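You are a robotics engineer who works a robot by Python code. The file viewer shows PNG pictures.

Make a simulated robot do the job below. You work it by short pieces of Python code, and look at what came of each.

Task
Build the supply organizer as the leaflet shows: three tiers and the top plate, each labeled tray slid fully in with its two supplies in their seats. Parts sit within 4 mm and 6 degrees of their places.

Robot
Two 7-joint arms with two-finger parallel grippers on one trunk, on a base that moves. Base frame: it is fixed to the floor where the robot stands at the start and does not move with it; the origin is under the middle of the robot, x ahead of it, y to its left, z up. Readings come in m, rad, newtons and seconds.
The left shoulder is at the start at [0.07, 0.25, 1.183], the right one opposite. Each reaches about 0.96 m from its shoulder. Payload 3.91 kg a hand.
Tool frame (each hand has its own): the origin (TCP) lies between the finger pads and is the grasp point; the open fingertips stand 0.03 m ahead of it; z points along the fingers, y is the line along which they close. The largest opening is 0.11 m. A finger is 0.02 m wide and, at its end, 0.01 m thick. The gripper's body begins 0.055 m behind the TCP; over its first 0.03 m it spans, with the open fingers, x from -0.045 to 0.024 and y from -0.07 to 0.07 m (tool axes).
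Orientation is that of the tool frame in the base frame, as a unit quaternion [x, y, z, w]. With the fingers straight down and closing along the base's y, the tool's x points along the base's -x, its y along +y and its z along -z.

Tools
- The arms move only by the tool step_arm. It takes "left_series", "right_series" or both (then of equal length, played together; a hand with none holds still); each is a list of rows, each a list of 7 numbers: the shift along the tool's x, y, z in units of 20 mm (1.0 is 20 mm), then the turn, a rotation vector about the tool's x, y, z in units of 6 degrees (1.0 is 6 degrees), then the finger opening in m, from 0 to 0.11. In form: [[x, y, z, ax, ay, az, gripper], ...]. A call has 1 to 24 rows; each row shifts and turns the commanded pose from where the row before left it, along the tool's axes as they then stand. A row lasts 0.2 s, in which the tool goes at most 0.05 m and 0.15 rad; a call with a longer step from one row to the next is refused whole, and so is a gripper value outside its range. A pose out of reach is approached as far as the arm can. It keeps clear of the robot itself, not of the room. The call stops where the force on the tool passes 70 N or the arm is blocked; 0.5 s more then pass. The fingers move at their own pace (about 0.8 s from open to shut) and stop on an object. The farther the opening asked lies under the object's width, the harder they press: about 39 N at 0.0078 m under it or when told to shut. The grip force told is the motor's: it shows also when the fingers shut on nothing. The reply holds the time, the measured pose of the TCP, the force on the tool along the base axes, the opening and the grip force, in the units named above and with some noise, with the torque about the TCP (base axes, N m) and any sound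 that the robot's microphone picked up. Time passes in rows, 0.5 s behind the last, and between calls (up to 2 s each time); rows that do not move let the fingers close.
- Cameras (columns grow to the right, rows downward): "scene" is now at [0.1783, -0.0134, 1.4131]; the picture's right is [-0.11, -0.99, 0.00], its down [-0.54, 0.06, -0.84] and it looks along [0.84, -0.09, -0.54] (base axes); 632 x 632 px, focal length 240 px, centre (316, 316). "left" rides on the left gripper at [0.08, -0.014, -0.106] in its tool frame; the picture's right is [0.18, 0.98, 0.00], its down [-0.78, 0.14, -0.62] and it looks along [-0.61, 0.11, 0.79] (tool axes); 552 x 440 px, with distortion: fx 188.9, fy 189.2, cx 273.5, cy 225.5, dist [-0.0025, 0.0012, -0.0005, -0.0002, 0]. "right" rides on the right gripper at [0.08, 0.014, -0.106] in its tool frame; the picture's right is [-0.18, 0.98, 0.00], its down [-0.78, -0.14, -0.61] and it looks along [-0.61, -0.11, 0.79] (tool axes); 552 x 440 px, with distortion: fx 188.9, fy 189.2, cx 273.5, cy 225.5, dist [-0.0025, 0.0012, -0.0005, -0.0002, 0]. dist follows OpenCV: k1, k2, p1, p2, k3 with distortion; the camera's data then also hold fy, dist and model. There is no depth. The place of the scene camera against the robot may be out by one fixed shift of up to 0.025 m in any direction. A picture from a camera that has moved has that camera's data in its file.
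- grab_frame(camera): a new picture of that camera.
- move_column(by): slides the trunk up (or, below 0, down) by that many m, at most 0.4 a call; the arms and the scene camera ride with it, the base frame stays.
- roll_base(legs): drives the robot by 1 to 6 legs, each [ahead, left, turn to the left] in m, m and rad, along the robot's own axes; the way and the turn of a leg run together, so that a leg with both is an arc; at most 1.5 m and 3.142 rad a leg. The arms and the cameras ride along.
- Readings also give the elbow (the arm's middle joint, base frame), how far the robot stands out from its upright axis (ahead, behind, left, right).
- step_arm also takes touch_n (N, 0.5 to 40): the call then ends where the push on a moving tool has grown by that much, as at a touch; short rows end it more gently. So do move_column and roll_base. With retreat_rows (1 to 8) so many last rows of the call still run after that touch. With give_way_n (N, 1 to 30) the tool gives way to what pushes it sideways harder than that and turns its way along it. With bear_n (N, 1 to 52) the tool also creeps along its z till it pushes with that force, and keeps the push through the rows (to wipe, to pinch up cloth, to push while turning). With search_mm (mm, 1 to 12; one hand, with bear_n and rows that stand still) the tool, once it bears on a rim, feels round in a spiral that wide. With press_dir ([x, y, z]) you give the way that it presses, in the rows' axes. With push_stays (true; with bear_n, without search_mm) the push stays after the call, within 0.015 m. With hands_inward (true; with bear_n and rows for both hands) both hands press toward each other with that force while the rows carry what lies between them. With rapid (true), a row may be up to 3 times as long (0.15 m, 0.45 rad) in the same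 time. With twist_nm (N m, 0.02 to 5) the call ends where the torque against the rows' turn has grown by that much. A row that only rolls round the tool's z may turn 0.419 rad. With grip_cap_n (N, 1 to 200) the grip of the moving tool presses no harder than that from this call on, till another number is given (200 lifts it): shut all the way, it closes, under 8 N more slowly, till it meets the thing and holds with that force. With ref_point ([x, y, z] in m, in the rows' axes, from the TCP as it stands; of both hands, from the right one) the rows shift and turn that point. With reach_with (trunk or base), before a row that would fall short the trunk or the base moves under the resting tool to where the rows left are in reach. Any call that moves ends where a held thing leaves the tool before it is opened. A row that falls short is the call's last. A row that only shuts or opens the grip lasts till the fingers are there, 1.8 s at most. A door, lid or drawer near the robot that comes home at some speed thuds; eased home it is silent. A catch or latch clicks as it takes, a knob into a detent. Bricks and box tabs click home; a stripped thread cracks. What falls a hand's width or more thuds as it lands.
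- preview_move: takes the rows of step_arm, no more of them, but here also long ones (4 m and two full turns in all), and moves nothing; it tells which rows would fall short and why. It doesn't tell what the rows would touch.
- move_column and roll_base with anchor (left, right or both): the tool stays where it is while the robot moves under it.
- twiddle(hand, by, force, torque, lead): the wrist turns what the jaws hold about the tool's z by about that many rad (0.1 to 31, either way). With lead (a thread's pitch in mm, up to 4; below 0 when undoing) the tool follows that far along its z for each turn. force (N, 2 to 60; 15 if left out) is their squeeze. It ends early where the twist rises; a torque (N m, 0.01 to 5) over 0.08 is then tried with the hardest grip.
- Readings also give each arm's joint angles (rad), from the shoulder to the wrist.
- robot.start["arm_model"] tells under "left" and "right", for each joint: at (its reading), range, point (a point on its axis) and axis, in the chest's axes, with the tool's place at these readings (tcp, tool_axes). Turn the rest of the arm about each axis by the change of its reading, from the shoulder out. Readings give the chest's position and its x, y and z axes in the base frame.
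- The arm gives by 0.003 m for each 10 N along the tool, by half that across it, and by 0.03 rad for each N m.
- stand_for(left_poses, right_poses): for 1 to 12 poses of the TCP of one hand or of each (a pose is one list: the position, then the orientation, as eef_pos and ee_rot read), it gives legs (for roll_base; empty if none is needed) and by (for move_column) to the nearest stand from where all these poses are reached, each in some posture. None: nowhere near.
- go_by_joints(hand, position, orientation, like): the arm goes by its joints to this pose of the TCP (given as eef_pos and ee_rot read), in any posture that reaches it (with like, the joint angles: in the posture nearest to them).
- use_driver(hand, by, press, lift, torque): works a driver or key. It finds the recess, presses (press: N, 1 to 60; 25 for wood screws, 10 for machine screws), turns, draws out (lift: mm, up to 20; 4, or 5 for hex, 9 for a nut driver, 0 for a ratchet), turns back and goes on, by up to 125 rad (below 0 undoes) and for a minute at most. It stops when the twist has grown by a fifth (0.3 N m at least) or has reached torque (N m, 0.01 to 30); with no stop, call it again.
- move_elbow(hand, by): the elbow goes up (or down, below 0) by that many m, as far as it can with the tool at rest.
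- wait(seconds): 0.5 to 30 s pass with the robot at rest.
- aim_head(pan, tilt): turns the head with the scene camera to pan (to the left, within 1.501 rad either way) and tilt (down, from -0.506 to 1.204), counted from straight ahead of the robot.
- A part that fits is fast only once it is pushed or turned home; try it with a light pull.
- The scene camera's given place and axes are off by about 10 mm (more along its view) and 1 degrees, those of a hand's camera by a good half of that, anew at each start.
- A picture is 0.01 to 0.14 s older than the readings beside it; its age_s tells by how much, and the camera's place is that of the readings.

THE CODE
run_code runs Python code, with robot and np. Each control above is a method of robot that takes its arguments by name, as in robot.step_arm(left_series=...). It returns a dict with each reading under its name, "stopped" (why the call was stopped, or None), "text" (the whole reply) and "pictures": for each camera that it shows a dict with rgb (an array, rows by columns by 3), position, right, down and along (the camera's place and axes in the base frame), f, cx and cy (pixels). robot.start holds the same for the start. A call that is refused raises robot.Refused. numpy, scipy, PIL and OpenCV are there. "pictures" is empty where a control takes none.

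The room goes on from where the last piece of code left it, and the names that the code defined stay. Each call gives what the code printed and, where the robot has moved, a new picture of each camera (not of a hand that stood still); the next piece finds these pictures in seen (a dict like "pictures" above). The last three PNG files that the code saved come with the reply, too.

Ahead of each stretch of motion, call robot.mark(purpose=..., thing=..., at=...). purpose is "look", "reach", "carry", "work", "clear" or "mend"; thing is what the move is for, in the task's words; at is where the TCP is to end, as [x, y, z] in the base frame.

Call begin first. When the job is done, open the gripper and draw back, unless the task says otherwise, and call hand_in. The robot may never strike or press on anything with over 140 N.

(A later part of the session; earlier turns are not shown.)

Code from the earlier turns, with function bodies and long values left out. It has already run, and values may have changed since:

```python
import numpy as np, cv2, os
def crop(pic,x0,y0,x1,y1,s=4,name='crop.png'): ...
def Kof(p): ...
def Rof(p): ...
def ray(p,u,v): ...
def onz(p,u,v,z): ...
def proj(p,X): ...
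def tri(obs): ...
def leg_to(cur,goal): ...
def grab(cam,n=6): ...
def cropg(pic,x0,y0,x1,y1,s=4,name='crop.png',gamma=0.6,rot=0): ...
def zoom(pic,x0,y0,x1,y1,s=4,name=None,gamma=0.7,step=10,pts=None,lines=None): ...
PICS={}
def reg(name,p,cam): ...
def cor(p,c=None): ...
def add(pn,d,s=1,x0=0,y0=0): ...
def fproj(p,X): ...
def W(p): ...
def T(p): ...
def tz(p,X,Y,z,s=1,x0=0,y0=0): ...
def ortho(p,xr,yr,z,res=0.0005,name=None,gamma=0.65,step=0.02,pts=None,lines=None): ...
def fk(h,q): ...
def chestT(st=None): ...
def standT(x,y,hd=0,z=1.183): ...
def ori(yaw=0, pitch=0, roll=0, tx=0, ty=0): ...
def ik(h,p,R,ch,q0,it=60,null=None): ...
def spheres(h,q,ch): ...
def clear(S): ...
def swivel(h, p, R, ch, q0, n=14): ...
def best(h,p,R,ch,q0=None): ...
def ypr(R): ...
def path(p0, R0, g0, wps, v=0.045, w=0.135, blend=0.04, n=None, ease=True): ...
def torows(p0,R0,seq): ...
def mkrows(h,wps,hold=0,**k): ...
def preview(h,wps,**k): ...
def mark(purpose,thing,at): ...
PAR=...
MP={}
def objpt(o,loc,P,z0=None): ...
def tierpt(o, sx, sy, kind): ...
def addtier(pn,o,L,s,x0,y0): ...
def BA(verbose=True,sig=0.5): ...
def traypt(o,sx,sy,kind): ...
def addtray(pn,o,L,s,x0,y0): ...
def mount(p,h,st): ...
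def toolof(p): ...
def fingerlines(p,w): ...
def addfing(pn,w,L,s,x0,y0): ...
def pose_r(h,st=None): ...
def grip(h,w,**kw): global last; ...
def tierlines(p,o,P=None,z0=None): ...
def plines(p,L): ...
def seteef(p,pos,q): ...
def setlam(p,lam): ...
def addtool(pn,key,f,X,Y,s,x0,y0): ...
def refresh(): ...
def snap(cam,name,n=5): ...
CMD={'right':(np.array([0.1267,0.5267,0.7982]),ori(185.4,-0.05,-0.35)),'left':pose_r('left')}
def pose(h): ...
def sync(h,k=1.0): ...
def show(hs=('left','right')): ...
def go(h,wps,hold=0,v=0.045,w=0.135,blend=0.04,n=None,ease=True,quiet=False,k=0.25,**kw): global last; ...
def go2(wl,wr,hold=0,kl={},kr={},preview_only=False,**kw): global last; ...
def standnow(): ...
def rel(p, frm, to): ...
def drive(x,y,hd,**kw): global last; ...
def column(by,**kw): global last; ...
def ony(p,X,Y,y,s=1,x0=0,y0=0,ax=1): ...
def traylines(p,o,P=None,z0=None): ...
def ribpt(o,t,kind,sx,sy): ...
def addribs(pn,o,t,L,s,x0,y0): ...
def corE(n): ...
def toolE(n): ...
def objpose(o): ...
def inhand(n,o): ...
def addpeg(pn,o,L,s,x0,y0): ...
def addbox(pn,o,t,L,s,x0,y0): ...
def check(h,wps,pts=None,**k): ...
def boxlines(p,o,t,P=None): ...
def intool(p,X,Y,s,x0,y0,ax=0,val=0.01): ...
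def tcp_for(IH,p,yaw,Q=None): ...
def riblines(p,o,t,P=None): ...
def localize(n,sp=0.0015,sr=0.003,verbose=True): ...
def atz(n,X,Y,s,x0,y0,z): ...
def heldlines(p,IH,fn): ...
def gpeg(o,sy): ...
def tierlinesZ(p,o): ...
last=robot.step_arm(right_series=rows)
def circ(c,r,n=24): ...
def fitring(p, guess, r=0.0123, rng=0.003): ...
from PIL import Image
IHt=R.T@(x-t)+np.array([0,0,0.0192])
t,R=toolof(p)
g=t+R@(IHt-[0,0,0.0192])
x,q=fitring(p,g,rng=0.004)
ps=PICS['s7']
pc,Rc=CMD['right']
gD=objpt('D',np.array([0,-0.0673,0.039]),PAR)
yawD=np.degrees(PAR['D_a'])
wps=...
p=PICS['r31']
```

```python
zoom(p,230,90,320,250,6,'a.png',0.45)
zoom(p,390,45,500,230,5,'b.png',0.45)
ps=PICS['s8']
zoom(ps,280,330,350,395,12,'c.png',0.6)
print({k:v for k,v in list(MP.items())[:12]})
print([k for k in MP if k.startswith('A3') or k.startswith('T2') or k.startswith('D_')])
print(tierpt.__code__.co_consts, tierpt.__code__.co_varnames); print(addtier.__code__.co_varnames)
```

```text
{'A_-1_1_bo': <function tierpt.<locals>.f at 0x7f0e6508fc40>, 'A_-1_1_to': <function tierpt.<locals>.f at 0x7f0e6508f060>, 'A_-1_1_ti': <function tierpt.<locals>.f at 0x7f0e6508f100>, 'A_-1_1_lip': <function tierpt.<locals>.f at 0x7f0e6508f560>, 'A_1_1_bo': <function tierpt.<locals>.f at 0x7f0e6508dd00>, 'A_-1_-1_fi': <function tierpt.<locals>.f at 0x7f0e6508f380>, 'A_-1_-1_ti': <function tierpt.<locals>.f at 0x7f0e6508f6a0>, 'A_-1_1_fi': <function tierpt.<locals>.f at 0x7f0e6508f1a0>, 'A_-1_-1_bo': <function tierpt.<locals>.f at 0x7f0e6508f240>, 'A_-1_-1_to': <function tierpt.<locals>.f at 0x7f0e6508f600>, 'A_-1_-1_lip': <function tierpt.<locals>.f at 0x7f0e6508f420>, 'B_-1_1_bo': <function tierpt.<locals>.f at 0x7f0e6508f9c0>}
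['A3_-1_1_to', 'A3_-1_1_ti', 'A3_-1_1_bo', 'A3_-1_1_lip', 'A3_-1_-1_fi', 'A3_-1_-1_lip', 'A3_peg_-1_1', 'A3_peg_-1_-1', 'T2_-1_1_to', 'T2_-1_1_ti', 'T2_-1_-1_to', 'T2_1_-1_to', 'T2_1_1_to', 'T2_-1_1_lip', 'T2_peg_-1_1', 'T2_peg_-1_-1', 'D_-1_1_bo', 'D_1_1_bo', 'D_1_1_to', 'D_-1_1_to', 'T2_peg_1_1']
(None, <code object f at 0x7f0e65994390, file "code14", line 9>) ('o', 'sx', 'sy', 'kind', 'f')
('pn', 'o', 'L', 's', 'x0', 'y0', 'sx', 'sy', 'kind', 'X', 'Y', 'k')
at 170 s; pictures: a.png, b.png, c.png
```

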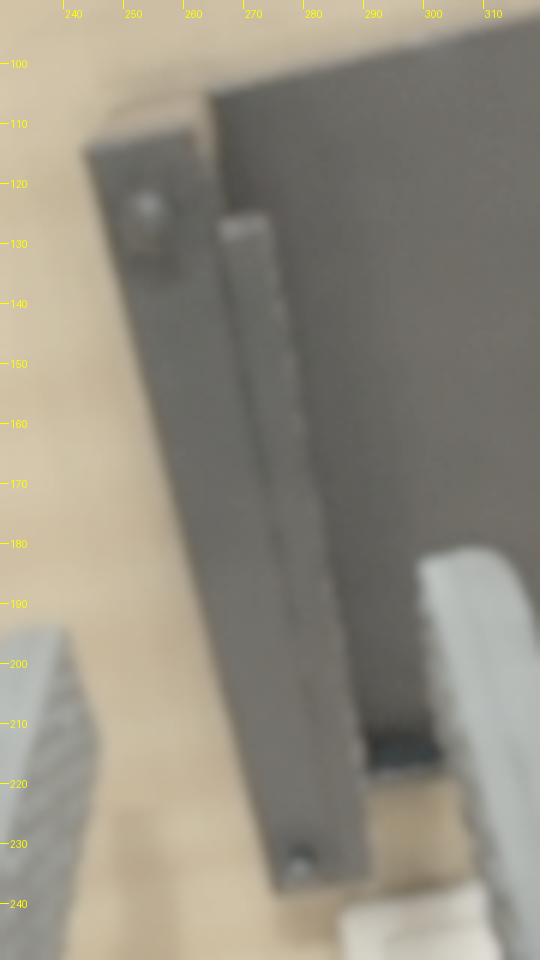

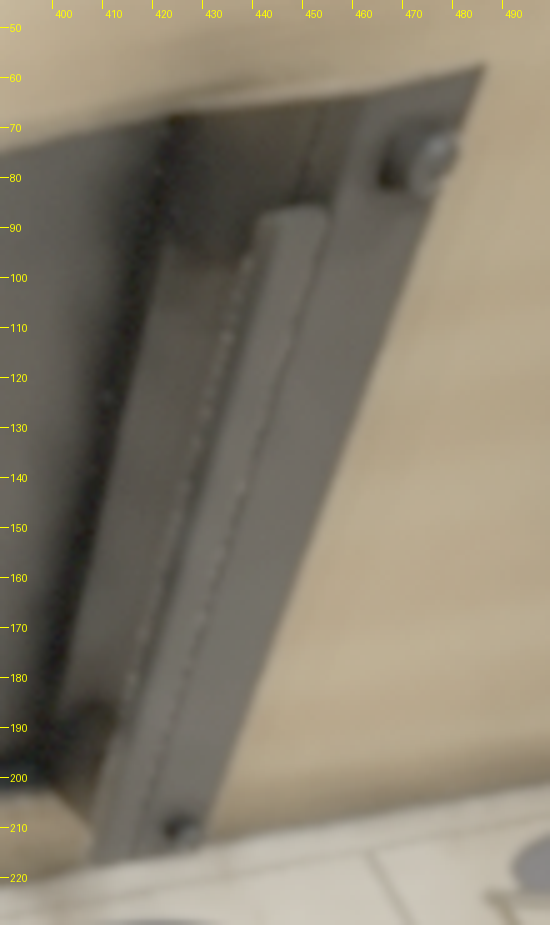

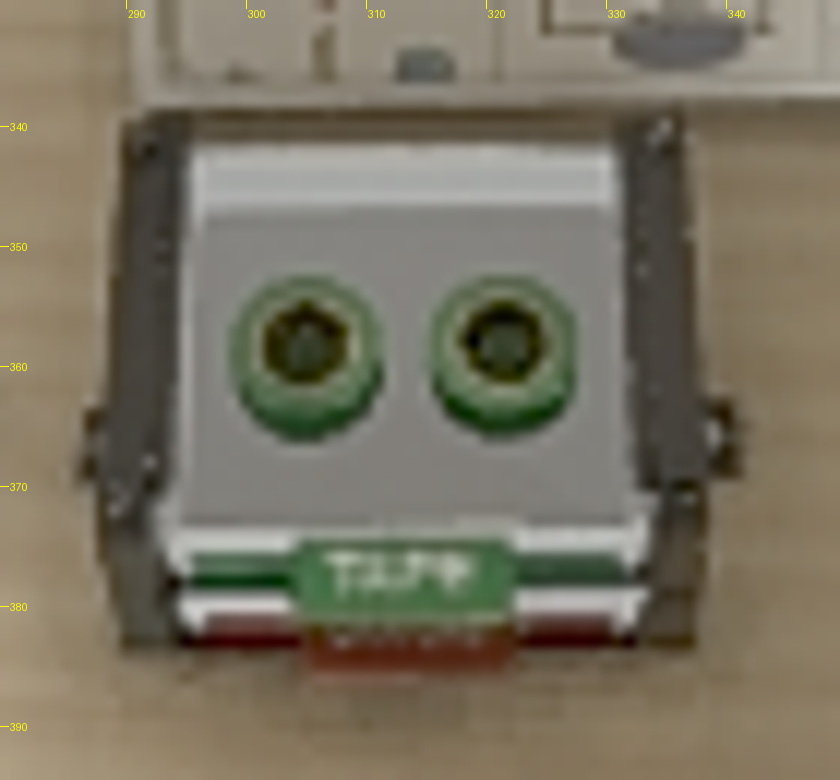

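```python
for k in 'xya': PAR['D2_'+k]=PAR['D_'+k]
addtier('r31','D2',[(-1,-1,'to',83,148),(-1,-1,'ti',195,124),(1,-1,'to',276,896)],6,230,90)
addtier('r31','D2',[(-1,1,'to',488,62),(-1,1,'ti',366,94),(1,1,'to',204,848),(-1,1,'fi',168,114)],5,390,45)
addpeg('r31','D2',[(-1,-1,148,203),(1,-1,300,866)],6,230,90)
addpeg('r31','D2',[(-1,1,440,157),(1,1,187,832)],5,390,45)
BA(False)
print({k:round(v,4) for k,v in PAR.items() if k[:2] in('D2','T2','B_','G3')}, np.degrees(PAR['D2_a']))
p=PICS['r31']
zoom(p,230,45,500,250,4,'a.png',0.45,lines=tierlines(p,'D2'))
```

```text
scene [-0.0105 -0.0027  0.0005  0.0001 -0.0157  0.0149] +- [0.0037 0.0031 0.002  0.0033 0.0032 0.0025]
left [-0.003  -0.0016  0.0072 -0.0036 -0.0017  0.0011] +- [0.0003 0.0007 0.0009 0.0014 0.001  0.0011]
right [-0.0001  0.0016  0.0074  0.006   0.0048  0.003 ] +- [0.0003 0.0007 0.0009 0.0016 0.0011 0.001 ]
zt=0.7594(1.1) tW=0.1547(0.3) tD=0.1186(0.3) tH=0.0405(0.3) tw=0.0132(0.1) tf=0.0025(0.4) lip=0.0063(0.2) lipx=0.0118(0.1) B_x=0.2632(0.2) B_y=0.4974(0.2) B_a=0.0001(1.2) A_x=0.0945(0.3) A_y=0.6327(0.3) A_a=3.2134(2.3) c1x=0.0045(0.7) c1y=0.0058(1.3) yW=0.1251(0.4) yD=0.1110(0.6) yH=0.0286(0.6) tabx=0.0207(0.4) tabw=0.0558(0.7) tabz=0.0271(0.8) G_x=0.1245(0.4) G_y=0.2028(0.4) G_a=1.5945(3.4) E_x=0.0997(0.6) E_y=0.9581(0.7) E_a=3.1143(6.1) fdy=0.0009(0.2) fz=0.0300(1.0) fx=0.0096(0.2) A2_x=0.1233(0.3) A2_y=0.5935(0.3) A2_a=3.2373(2.4) C_x=0.5095(0.5) C_y=0.9066(0.5) C_a=0.0642(3.4) c_ro=0.0464(0.2) c_ri=0.0074(0.2) c_rl=0.0280(0.1) c_re=0.0484(0.2) c_ry=0.0270(0.2) ribz=0.0049(0.5) C2_x=0.5102(0.6) C2_y=0.9069(0.7) C2_a=0.0630(3.6) C3_x=0.2641(0.3) C3_y=0.4969(0.2) C3_a=-0.0035(3.0) C3_z=0.7621(1.2) pegx=0.0509(0.2) pegy=0.0709(0.2) pegh=0.0056(0.2) kL=0.0922(0.4) kW=0.0337(0.2) kH=0.0172(0.5) K1_x=0.4769(0.5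) K1_y=0.6719(0.4) K1_a=0.2024(3.8) K2_x=0.4872(0.7) K2_y=1.0638(0.8) K2_a=0.3896(6.3) K1b_x=0.4770(0.6) K1b_y=0.6704(0.5) K1b_a=0.2197(4.0) K2b_x=0.4879(0.6) K2b_y=1.0627(0.6) K2b_a=0.3863(4.1) K1c_x=0.2644(0.6) K1c_y=0.4697(0.4) K1c_a=0.0039(5.8) K1c_z=0.7631(1.7) A3_x=0.1239(0.3) A3_y=0.5949(0.4) A3_a=3.2350(2.5) G2_x=0.1251(0.5) G2_y=0.2020(0.5) G2_a=1.5990(3.4) gy=0.0271(0.2) gz=0.0055(0.6) T2_x=0.2636(0.3) T2_y=0.4973(0.3) T2_a=0.0010(2.3) T2_z=0.8003(1.3) D_x=0.2778(0.8) D_y=0.2320(0.7) D_a=-0.0670(8.8) G3_x=0.2640(0.6) G3_y=0.4963(0.6) G3_a=-0.0037(13.8) G3_z=0.8028(1.3) D2_x=0.2777(0.6) D2_y=0.2346(0.6) D2_a=-0.0597(5.7)
{'B_x': 0.2632, 'B_y': 0.4974, 'B_a': 0.0001, 'T2_x': 0.2636, 'T2_y': 0.4973, 'T2_a': 0.001, 'T2_z': 0.8003, 'G3_x': 0.264, 'G3_y': 0.4963, 'G3_a': -0.0037, 'G3_z': 0.8028, 'D2_x': 0.2777, 'D2_y': 0.2346, 'D2_a': -0.0597} -3.4226431293995745
at 170 s; pictures: a.png
```

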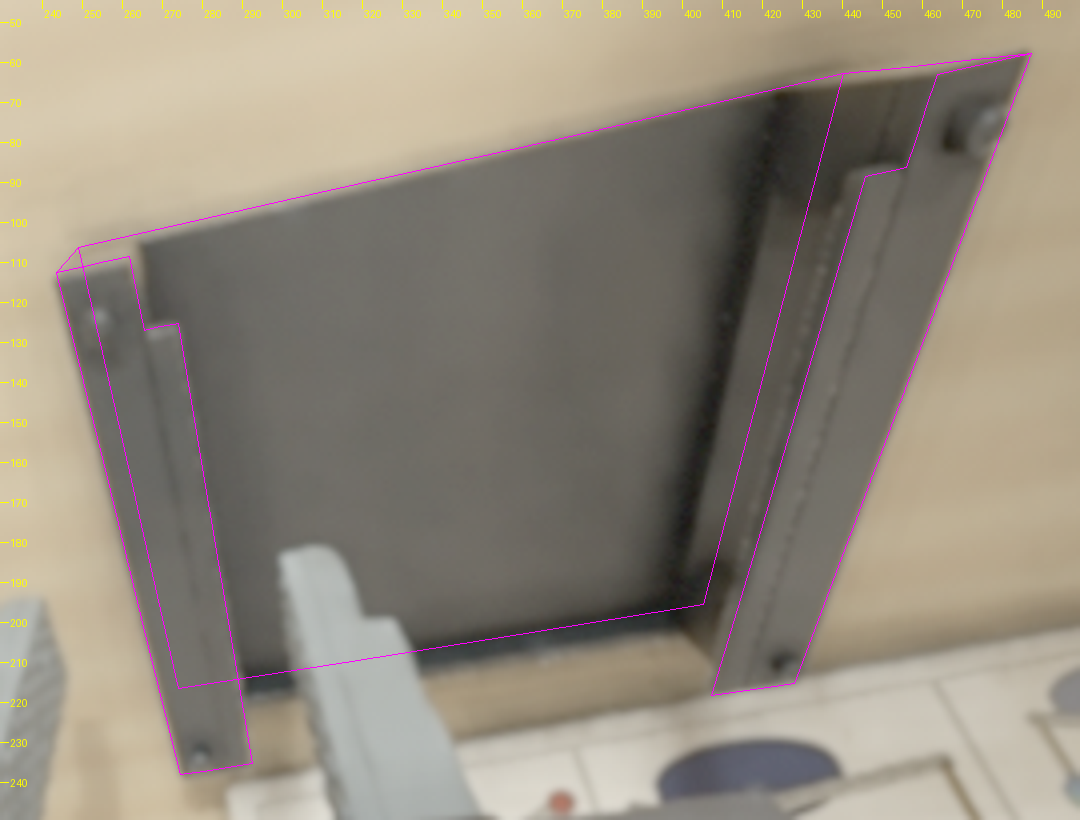

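```python
gD=objpt('D2',np.array([0,-0.0673,0.039]),PAR); gD[2]=0.799; yawD=np.degrees(PAR['D2_a']); print(gD,yawD)
mark('reach','third tier',gD)
r=go('right',[(np.array([gD[0],gD[1],0.832]),ori(yawD,0,0),0.044),(gD,ori(yawD,0,0),0.044)],hold=1,v=0.02)
r=grip('right',0.0,grip_cap_n=200)
snap('right','r32'); p=PICS['r32']
zoom(p,200,20,552,300,3,'a.png',0.45,lines=tierlines(p,'D2'))
```

```text
[0.2737 0.1674 0.799 ] -3.4226431293995745
right p [0.2745 0.1665 0.8001] ypr [-3.38  0.03  0.16] err mm [ 0.8 -0.9  1.1] w 0.0448 gf 0.0 F [0.5 0.4 0.2] M [0.01 0.03 0.02] q [ 0.58  0.83 -1.13  1.64  0.91 -1.28  0.82] elb [ 0.006 -0.062  1.108] clr [0.447 0.103 0.271]
t 170.7 stopped None ["right joints allow a turn about the tool's z of: [3.142, -4.014]"] chest [-0.22   0.469  1.341]
right p [0.2731 0.1678 0.8009] ypr [-3.38 -0.    0.  ] err mm [-0.8  0.6  1.6] w 0.0193 gf 39.0 F [0.2 0.3 0.2] M [-0.03  0.01 -0.01] q [ 0.58  0.83 -1.13  1.64  0.91 -1.28  0.82] elb [ 0.006 -0.062  1.108] clr [0.447 0.103 0.271]
  meanF [-0.33 -0.17  0.07]
t 171.3 stopped None ["right joints allow a turn about the tool's z of: [3.142, -4.014]"] chest [-0.22   0.469  1.341]
at 171 s; pictures: scene, right, a.png
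```

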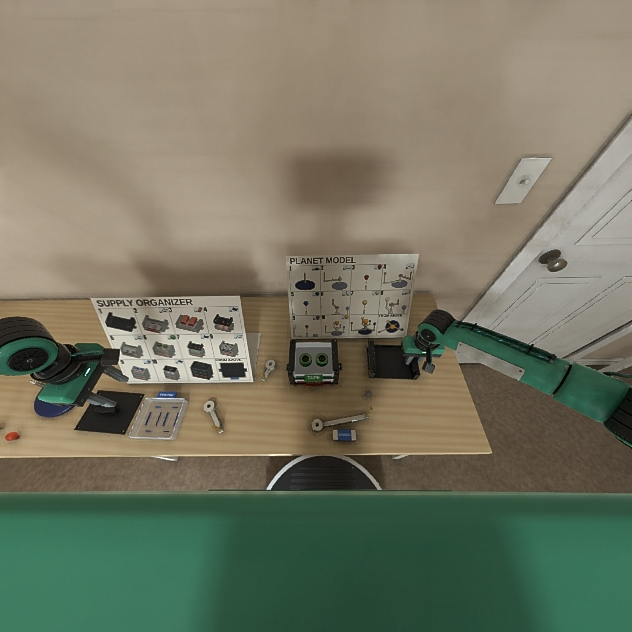

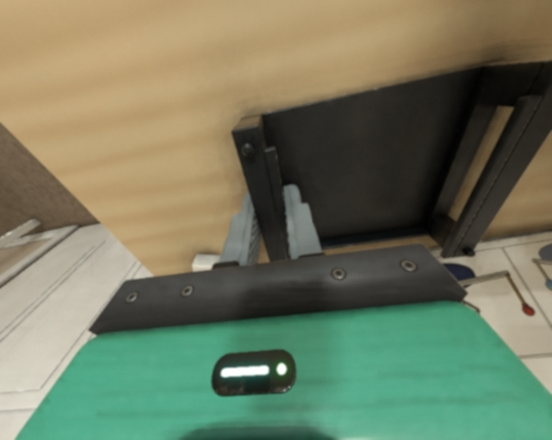

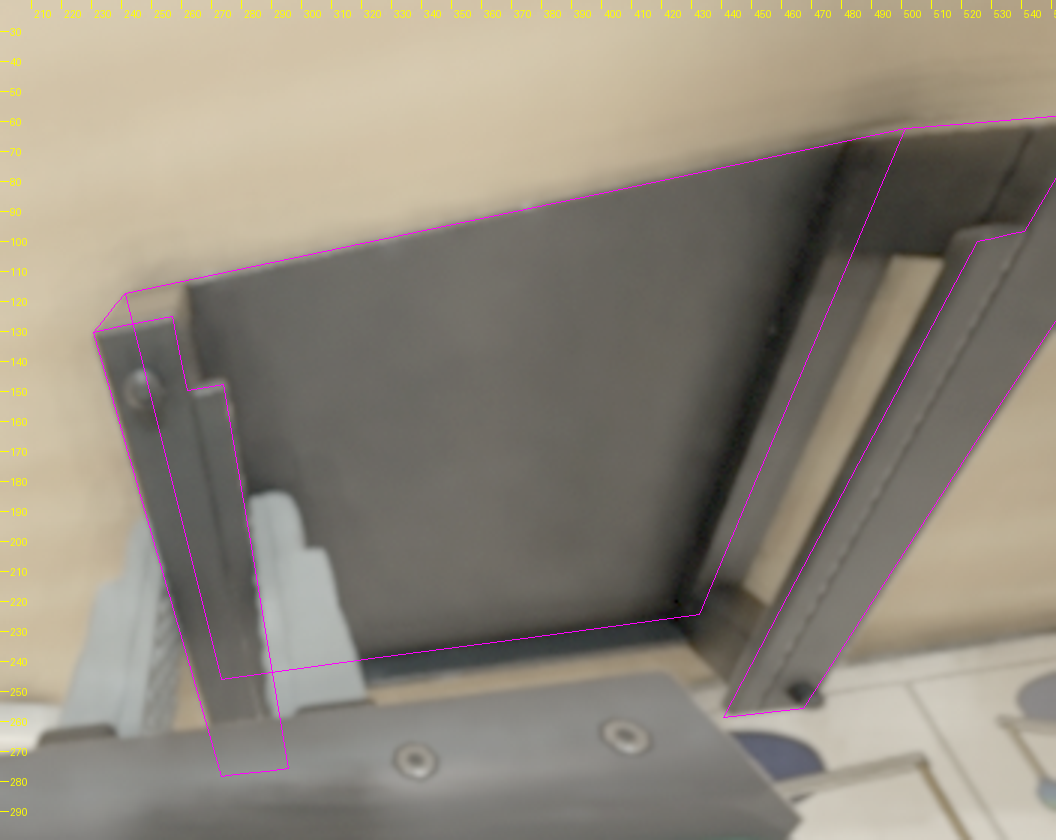

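```python
IHD=inhand('r32','D2'); print(IHD)
zT3=PAR['T2_z']+PAR['tH']
posT3=np.array([0.2635,0.4973,zT3])
tp,Rt=tcp_for(IHD,posT3,0.03); print(tp,Rt)
pc,Rc=CMD['right']
mark('carry','third tier',tp)
wps=[(np.array([pc[0]-0.003,pc[1]+0.005,0.86]),None,None),(np.array([tp[0]+0.003,0.24,0.912]),Rt,None),(np.array([tp[0],tp[1]-0.01,0.912]),Rt,None),(tp+[0,0,0.016],Rt,None)]
check('right',wps,blend=0.03)
r=go('right',wps,hold=2,blend=0.03,v=0.035)
snap('right','r33'); snap('scene','s9'); p=PICS['r33']
zoom(p,200,20,552,300,3,'a.png',0.45,lines=heldlines(p,IHD,tierlines))
zoom(p,200,20,552,300,3,'b.png',0.45,lines=tierlines(p,'T2'))
```

```text
(array([-0.0007,  0.0671,  0.0408]), array([[-1.    , -0.0003, -0.0005],
       [-0.0003,  1.    ,  0.0004],
       [ 0.0005,  0.0004, -1.    ]]))
[0.2629 0.4302 0.8815] [[-1.     -0.0008  0.0005]
 [-0.0008  1.      0.0004]
 [-0.0005  0.0004 -1.    ]]
9 rows; min clr [0.189 0.096 0.268] at [8 0 0] ik True q [ 0.75  0.36 -1.23  1.72  0.82 -1.66  1.18]
right p [0.2632 0.431  0.8988] ypr [ 0.09  0.22 -0.13] err mm [0.3 0.8 1.3] w 0.0193 gf 38.7 F [-0.3  0.  -1.1] M [-0.09 -0.01  0.02] q [ 0.74  0.36 -1.22  1.73  0.81 -1.66  1.18] elb [0.106 0.093 1.067] clr [0.189 0.164 0.278]
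  meanF [ 0.14  0.1  -0.97]
t 174.0 stopped None ["right joints allow a turn about the tool's z of: [2.443, -4.538]"] chest [-0.22   0.472  1.342]
at 174 s; pictures: scene, right, a.png, b.png
```

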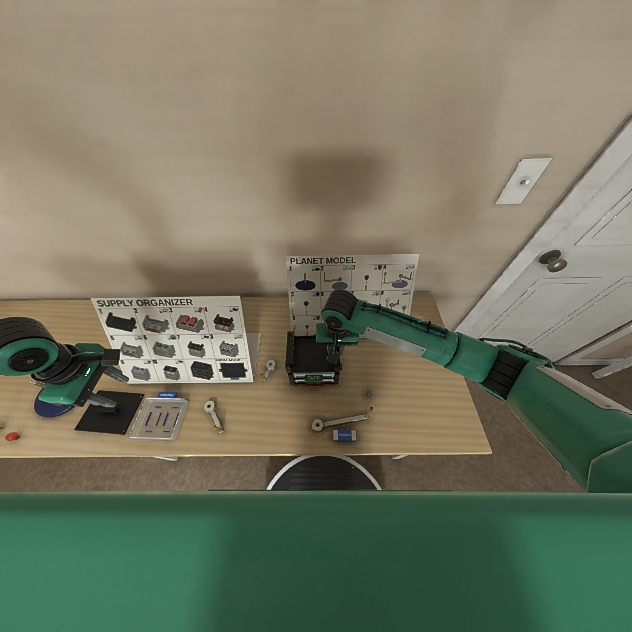

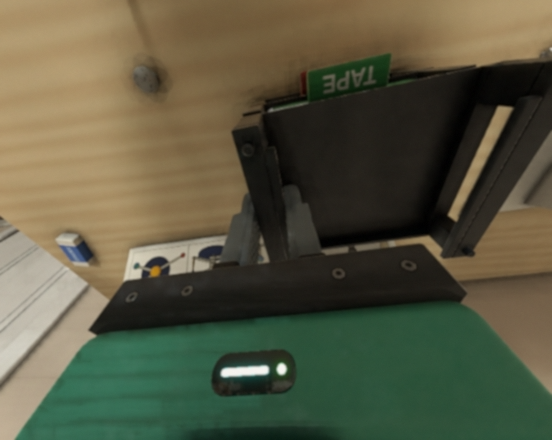

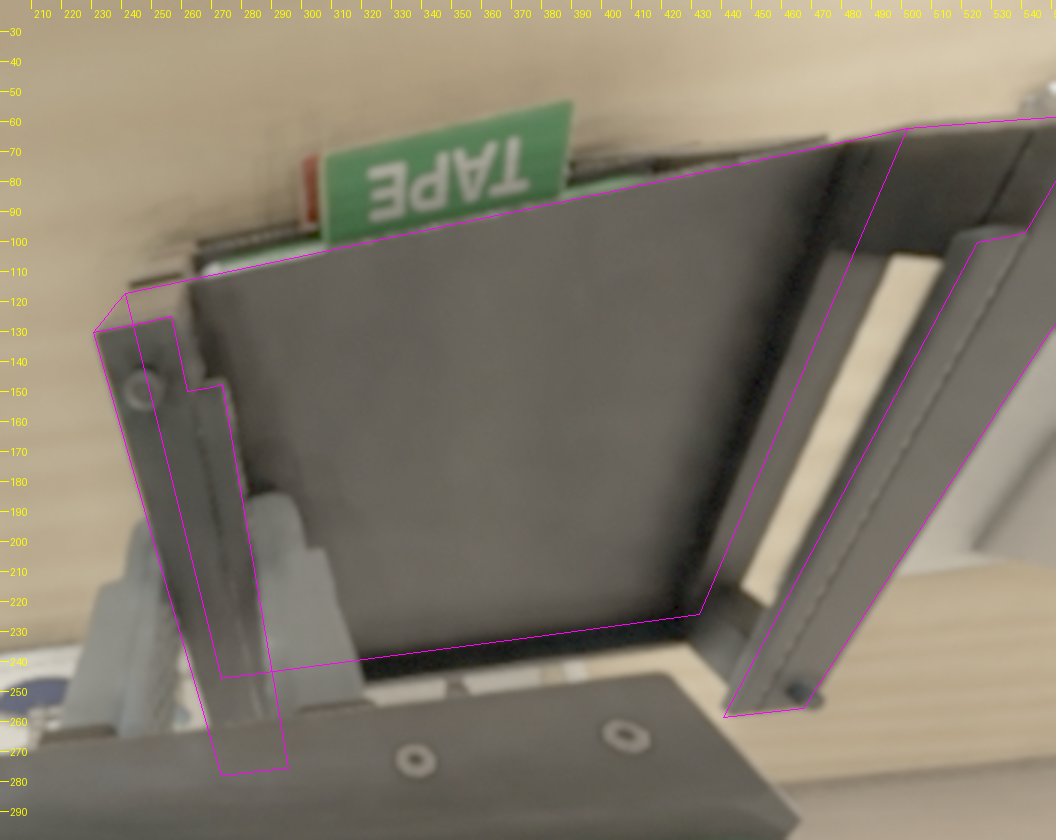

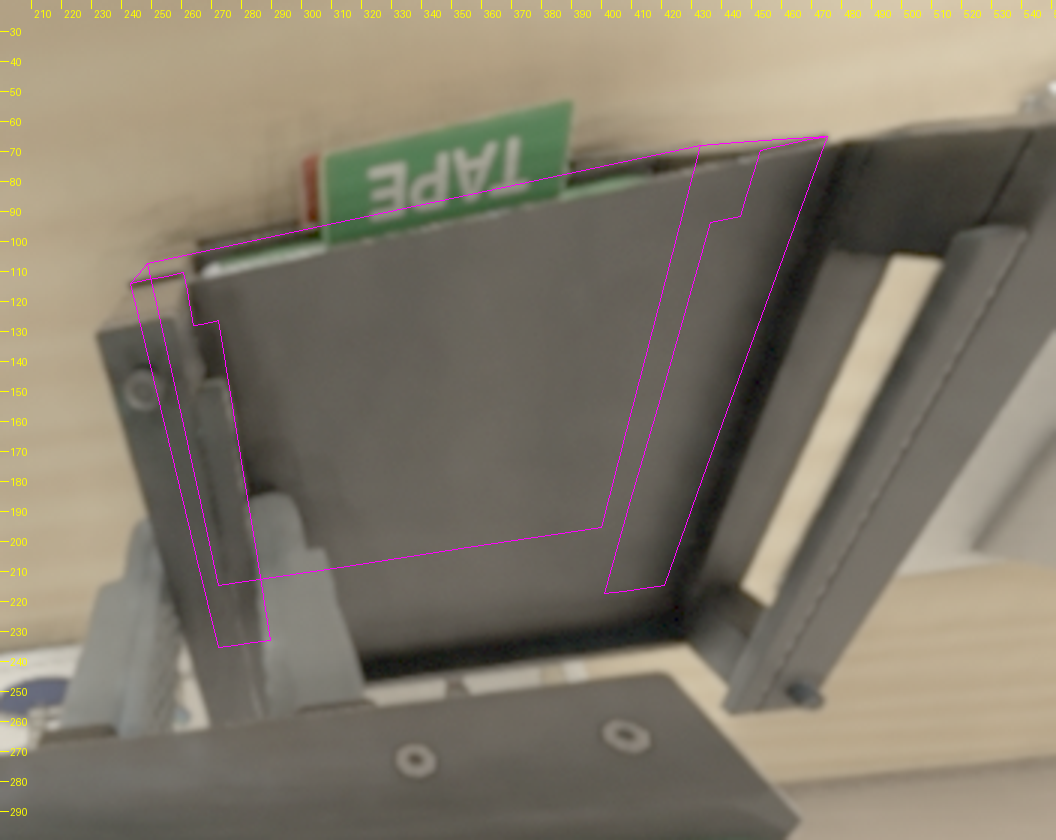

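```python
r=go('right',[(tp+[0,0,0.008],Rt,None),(tp+[0,0,-0.002],Rt,None)],hold=1,v=0.003,touch_n=5)
snap('right','r34'); p=PICS['r34']
t,R=toolof(p); print('tier at',t+R@IHD[0])
zoom(p,200,20,552,300,3,'a.png',0.45,lines=heldlines(p,IHD,tierlines))
zoom(p,200,20,552,300,3,'b.png',0.45,lines=tierlines(p,'T2'))
```

```text
right p [0.2629 0.431  0.8874] ypr [-0.07  0.13 -0.19] err mm [-0.   0.8  7.9] w 0.0193 gf 39.0 F [-0.3 -1.7  0. ] M [-0.08  0.01 -0.03] q [ 0.74  0.36 -1.23  1.71  0.8  -1.65  1.18] elb [0.102 0.093 1.067] clr [0.188 0.158 0.277]
t 175.9 stopped stopped in row 7 (right hand): the force on the tool changed by as much as was asked; the commanded pose now lies on the row's line, as far along as the tool got ["right joints allow a turn about the tool's z of: [2.443, -4.538]", "stopped in row 7 (right hand): the force on the tool changed by as much as was asked; the commanded pose now lies on the row's line, as far along as the tool got"] chest [-0.22   0.471  1.342]
tier at [0.2639 0.4979 0.8461]
at 176 s; pictures: scene, right, a.png, b.png
```

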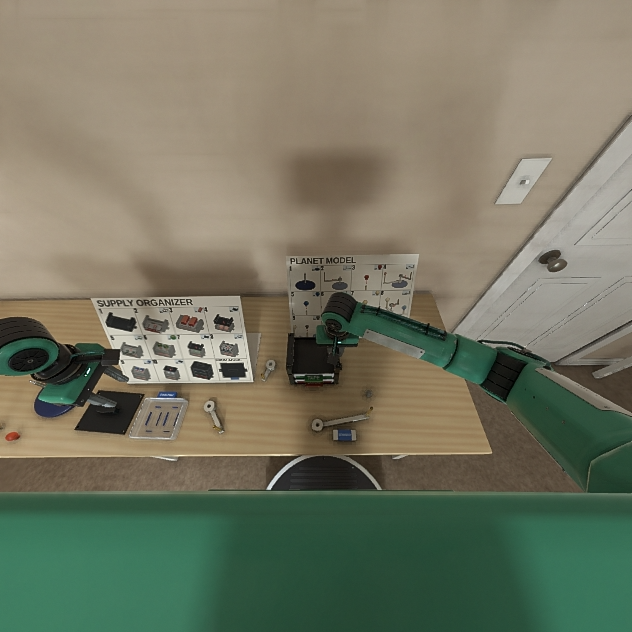

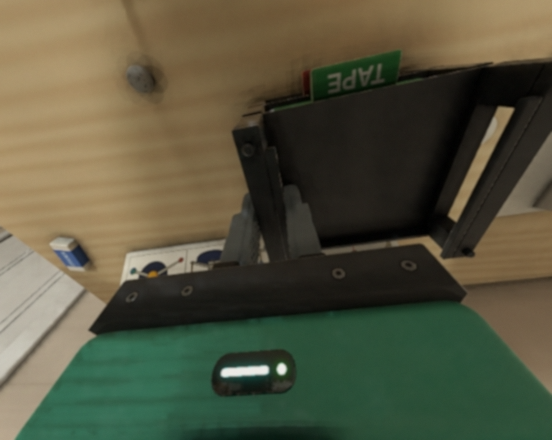

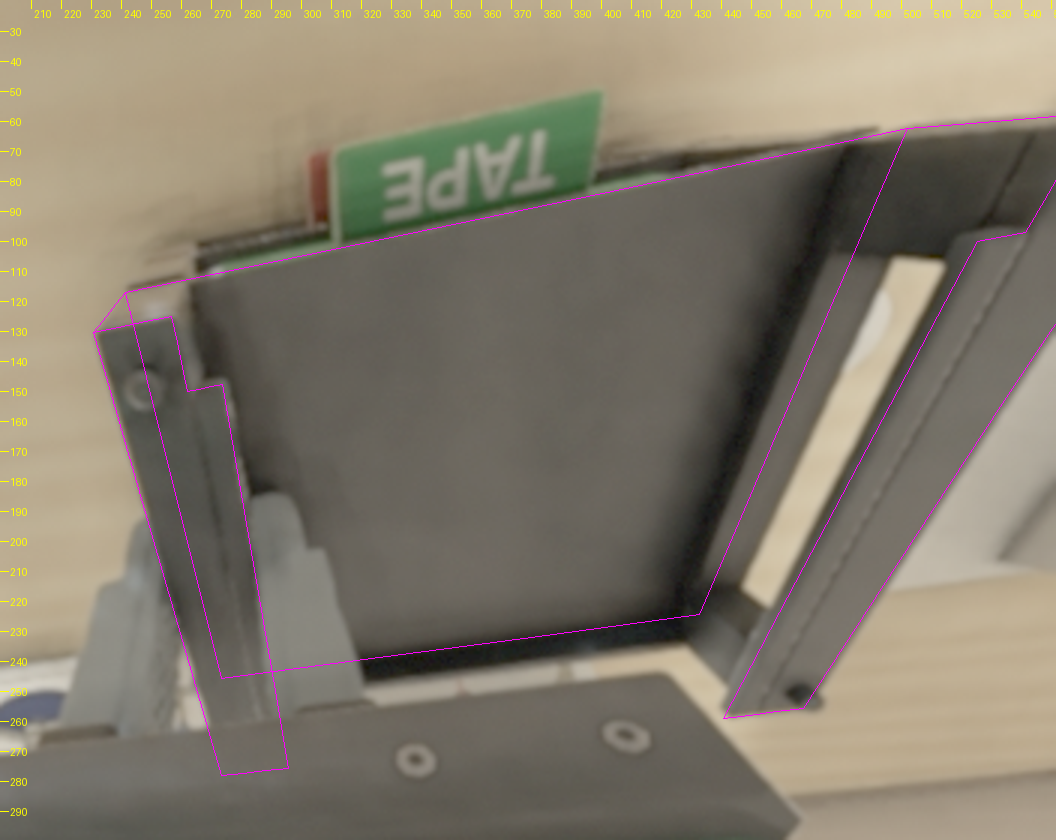

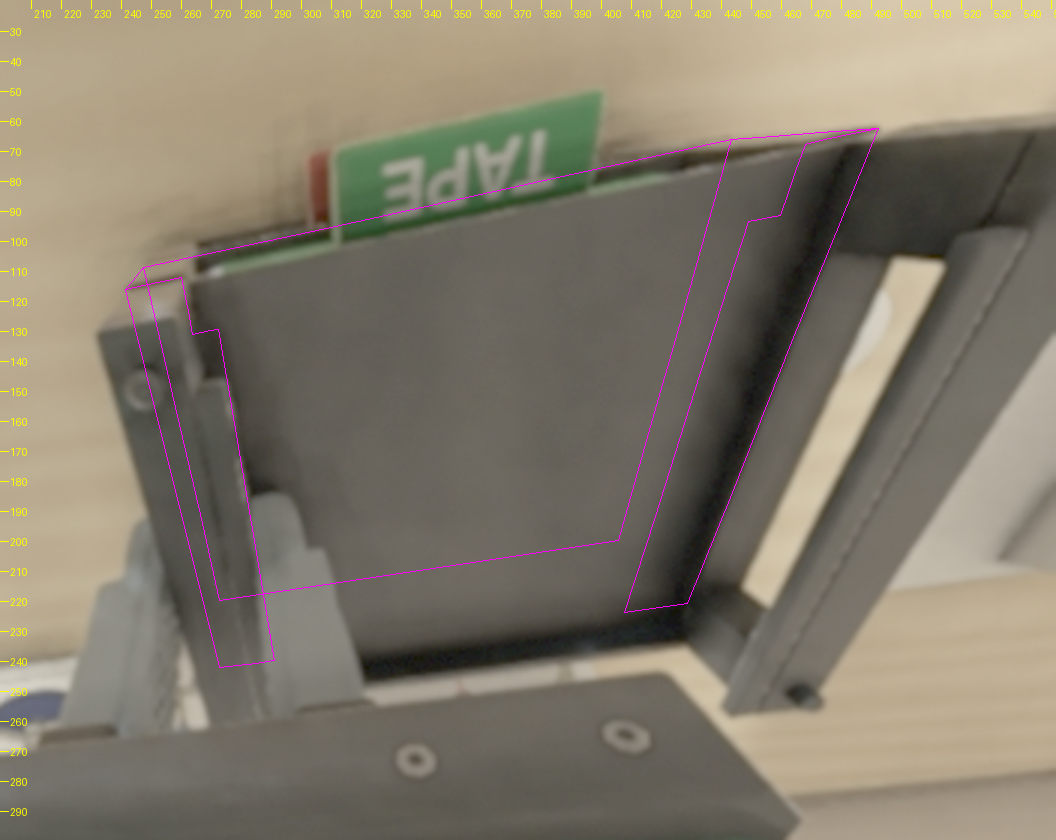

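```python
pc,Rc=CMD['right']; print(pc)
q=tp+[-0.0003,-0.0008,0]
r=go('right',[(np.array([q[0],q[1],0.887]),Rt,None),(np.array([q[0],q[1],0.8795]),Rt,None)],hold=2,v=0.002,touch_n=7)
snap('right','r35'); p=PICS['r35']
t,R=toolof(p); print('tier at',t+R@IHD[0])
zoom(p,200,20,552,300,3,'a.png',0.45,lines=heldlines(p,IHD,tierlines))
```

```text
[0.2629 0.431  0.8874]
right p [0.2619 0.428  0.8812] ypr [-0.07  0.06  0.32] err mm [-0.6 -1.4  1.7] w 0.0193 gf 39.2 F [-0.2  0.9 -0.9] M [-0.05 -0.03 -0.02] q [ 0.73  0.37 -1.23  1.71  0.8  -1.63  1.17] elb [0.104 0.093 1.062] clr [0.189 0.156 0.277]
  meanF [-0.42  0.36  4.96]
t 178.3 stopped stopped in row 8 (right hand): the force on the tool changed by as much as was asked; the commanded pose now lies on the row's line, as far along as the tool got ["right joints allow a turn about the tool's z of: [2.618, -4.538]", "stopped in row 8 (right hand): the force on the tool changed by as much as was asked; the commanded pose now lies on the row's line, as far along as the tool got"] chest [-0.22   0.472  1.342]
tier at [0.263  0.496  0.8408]
at 178 s; pictures: scene, right, a.png
```

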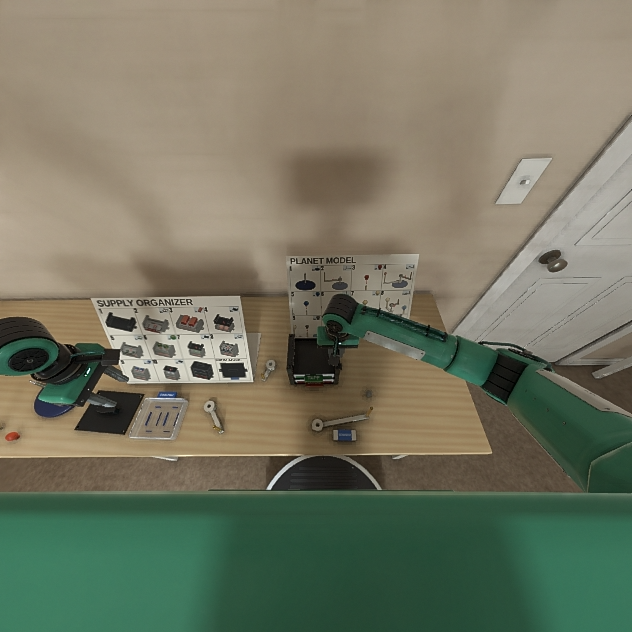

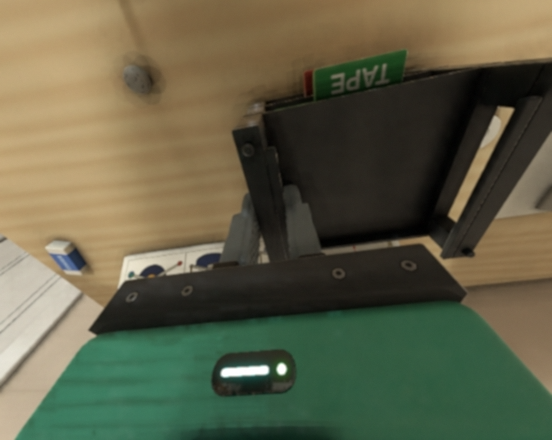

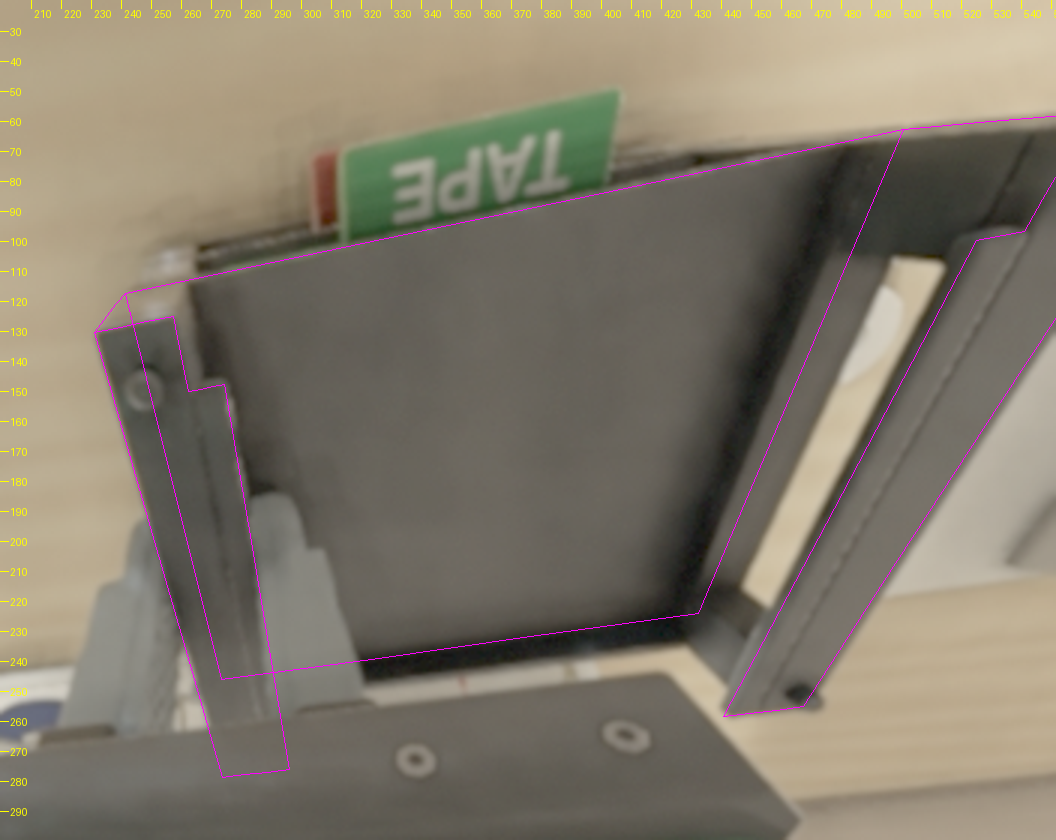

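```python
snap('left','l24'); p=PICS['l24']
Image.fromarray(p['rgb']).resize((1104,880),Image.LANCZOS).save('a.png')
print(pose_r('left'), last['left'] if isinstance(last,dict) and 'left' in last else type(last))
L=traylines(p,'E')
A_=np.array([np.array(l).reshape(-1,2) for l in L][0]); print(A_[:3])
zoom(p,170,90,370,260,5,'b.png',0.8,lines=L)
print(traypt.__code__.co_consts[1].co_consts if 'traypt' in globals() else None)
print([k for k in MP if k[:2] in ('G2','G3','E_','C3','C2')])
```

```text
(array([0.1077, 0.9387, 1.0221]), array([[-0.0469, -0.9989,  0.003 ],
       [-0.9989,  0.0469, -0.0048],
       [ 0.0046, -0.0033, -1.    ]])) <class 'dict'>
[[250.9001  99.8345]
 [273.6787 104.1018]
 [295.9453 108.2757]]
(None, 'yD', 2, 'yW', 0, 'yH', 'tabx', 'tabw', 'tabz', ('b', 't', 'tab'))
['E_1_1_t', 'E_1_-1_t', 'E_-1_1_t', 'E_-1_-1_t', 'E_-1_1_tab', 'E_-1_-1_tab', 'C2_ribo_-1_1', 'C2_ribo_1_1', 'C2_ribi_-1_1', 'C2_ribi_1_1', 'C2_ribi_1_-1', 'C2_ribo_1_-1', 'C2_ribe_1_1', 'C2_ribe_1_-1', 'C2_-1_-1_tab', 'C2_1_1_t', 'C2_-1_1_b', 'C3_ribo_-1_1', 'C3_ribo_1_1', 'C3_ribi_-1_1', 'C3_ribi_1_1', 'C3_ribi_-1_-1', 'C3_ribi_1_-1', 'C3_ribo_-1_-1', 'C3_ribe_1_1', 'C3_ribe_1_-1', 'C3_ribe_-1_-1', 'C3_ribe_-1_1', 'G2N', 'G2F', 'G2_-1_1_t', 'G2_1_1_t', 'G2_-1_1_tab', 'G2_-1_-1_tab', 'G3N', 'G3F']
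at 178 s; pictures: a.png, b.png
```

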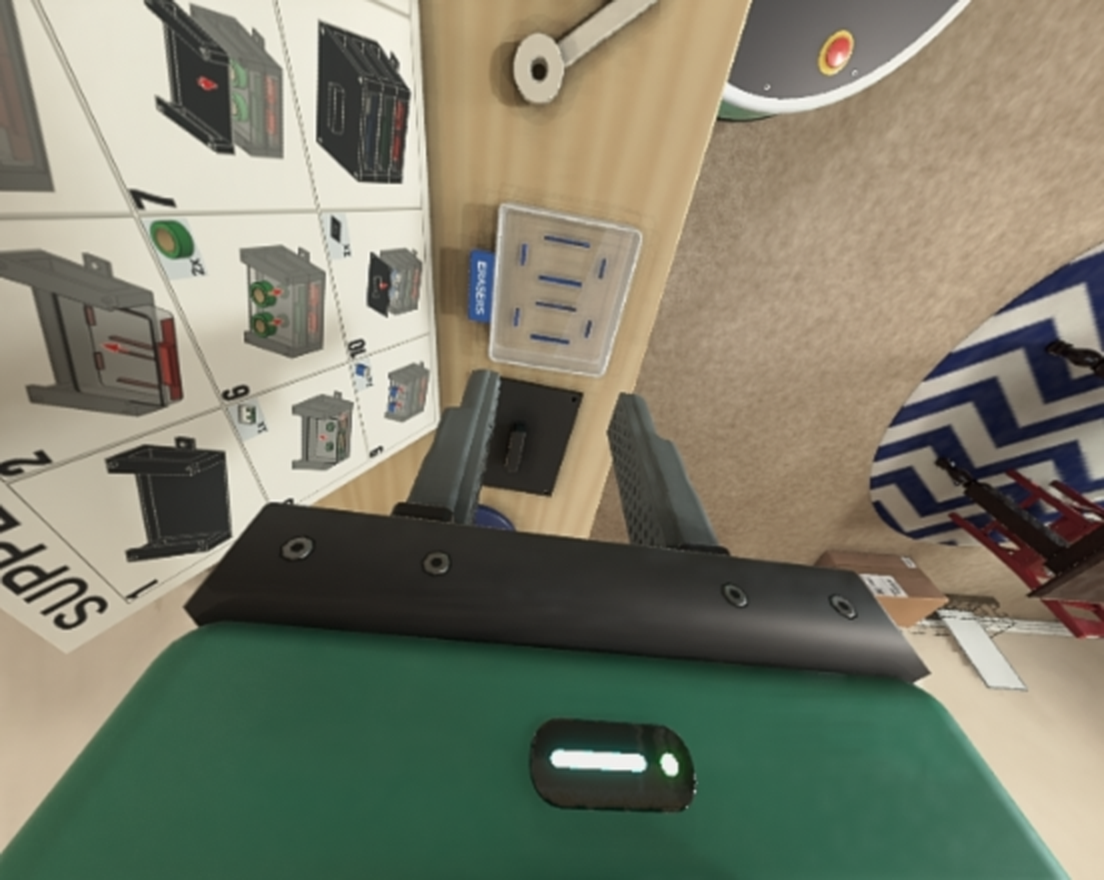

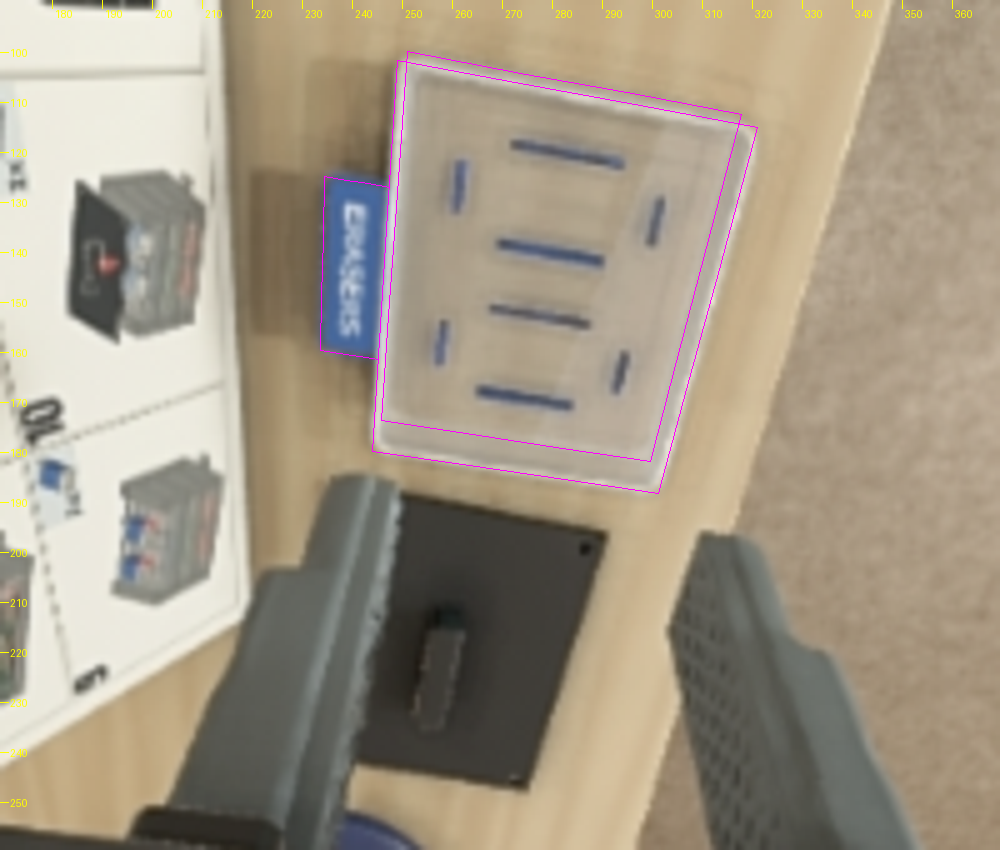

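```python
gE=objpt('E',np.array([-PAR['yD']/2-PAR['tabx']/2+0.0012,0,0.045]),PAR); gE[2]=0.805; yawE=np.degrees(PAR['E_a'])-90; print(gE,yawE)
w1=[(np.array([gE[0]-0.005,gE[1],0.90]),ori(yawE,0,0),0.044),(gE,ori(yawE,0,0),0.044)]
w2=[(np.array([gE[0]-0.01,gE[1],0.87]),None,None),(np.array([0.12,0.90,0.935]),ori(60,0,0),None),(np.array([0.075,0.70,0.94]),ori(-15,0,0),None),(np.array([0.07,0.52,0.93]),ori(-85,0,0),None),(np.array([0.074,0.4964,0.892]),ori(-90,0,0),None)]
w3=[(np.array([0.2045,0.4964,0.891]),ori(-90,0,0),None)]
for w in (w1,w1+w2,w1+w2+w3):
    check('left',w)
preview('left',w1); preview('left',w1+w2[:2]+[w2[2]])
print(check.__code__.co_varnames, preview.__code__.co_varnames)
print(robot.start['arm_model']['left'].keys() if isinstance(robot.start['arm_model']['left'],dict) else robot.start['arm_model']['left'])
```

```text
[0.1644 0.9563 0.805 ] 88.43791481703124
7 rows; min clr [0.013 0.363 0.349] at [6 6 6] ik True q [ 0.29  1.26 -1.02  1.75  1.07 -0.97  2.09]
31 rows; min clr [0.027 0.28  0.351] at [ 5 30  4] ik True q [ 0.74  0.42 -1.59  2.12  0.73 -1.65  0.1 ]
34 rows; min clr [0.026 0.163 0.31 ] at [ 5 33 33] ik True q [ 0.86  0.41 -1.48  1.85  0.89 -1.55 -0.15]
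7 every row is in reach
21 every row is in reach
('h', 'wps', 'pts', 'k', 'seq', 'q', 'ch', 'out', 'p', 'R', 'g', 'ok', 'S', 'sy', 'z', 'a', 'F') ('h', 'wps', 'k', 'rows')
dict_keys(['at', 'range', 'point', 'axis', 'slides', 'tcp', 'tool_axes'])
at 178 s; pictures: scene
```

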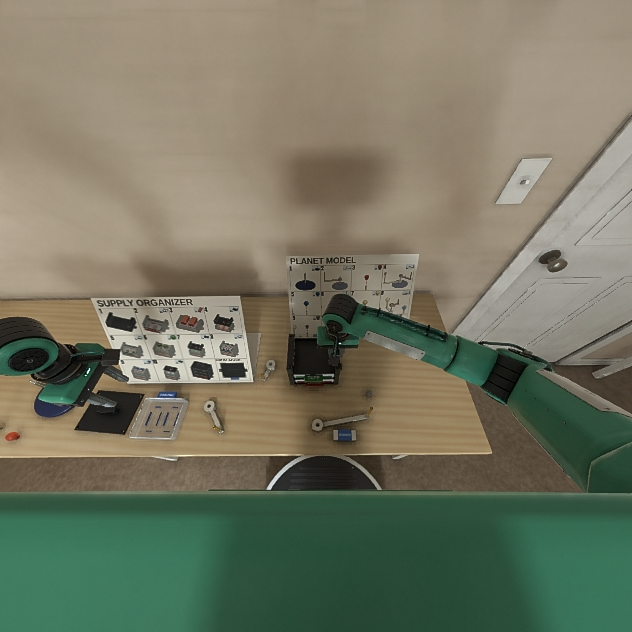

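```python
from scipy.spatial.transform import Rotation as Rot_
def coarse(h,wps,start=None):
    p0,R0=CMD[h] if start is None else start
    rows=[]
    for p1,R1,g in wps:
        R1=R0 if R1 is None else R1
        rows.append(list(R0.T@(p1-p0)/0.02)+list(Rot_.from_matrix(R0.T@R1).as_rotvec()/np.radians(6))+[0.04])
        p0,R0=p1,R1
    r=robot.preview_move(**{h+'_series':rows}); print(r['text'][:600])
coarse('left',w1+w2+w3)
p=PICS['r28']
zoom(p,375,105,525,180,7,'a.png',0.7)
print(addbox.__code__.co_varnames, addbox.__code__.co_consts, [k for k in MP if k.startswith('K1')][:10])
```

```text
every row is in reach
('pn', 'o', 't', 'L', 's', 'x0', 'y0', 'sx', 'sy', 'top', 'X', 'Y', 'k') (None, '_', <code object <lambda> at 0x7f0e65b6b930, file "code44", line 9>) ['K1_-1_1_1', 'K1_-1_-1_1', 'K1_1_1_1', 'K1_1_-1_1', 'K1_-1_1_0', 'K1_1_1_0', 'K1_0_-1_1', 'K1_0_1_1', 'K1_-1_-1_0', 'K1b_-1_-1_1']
at 178 s; pictures: scene, a.png
```

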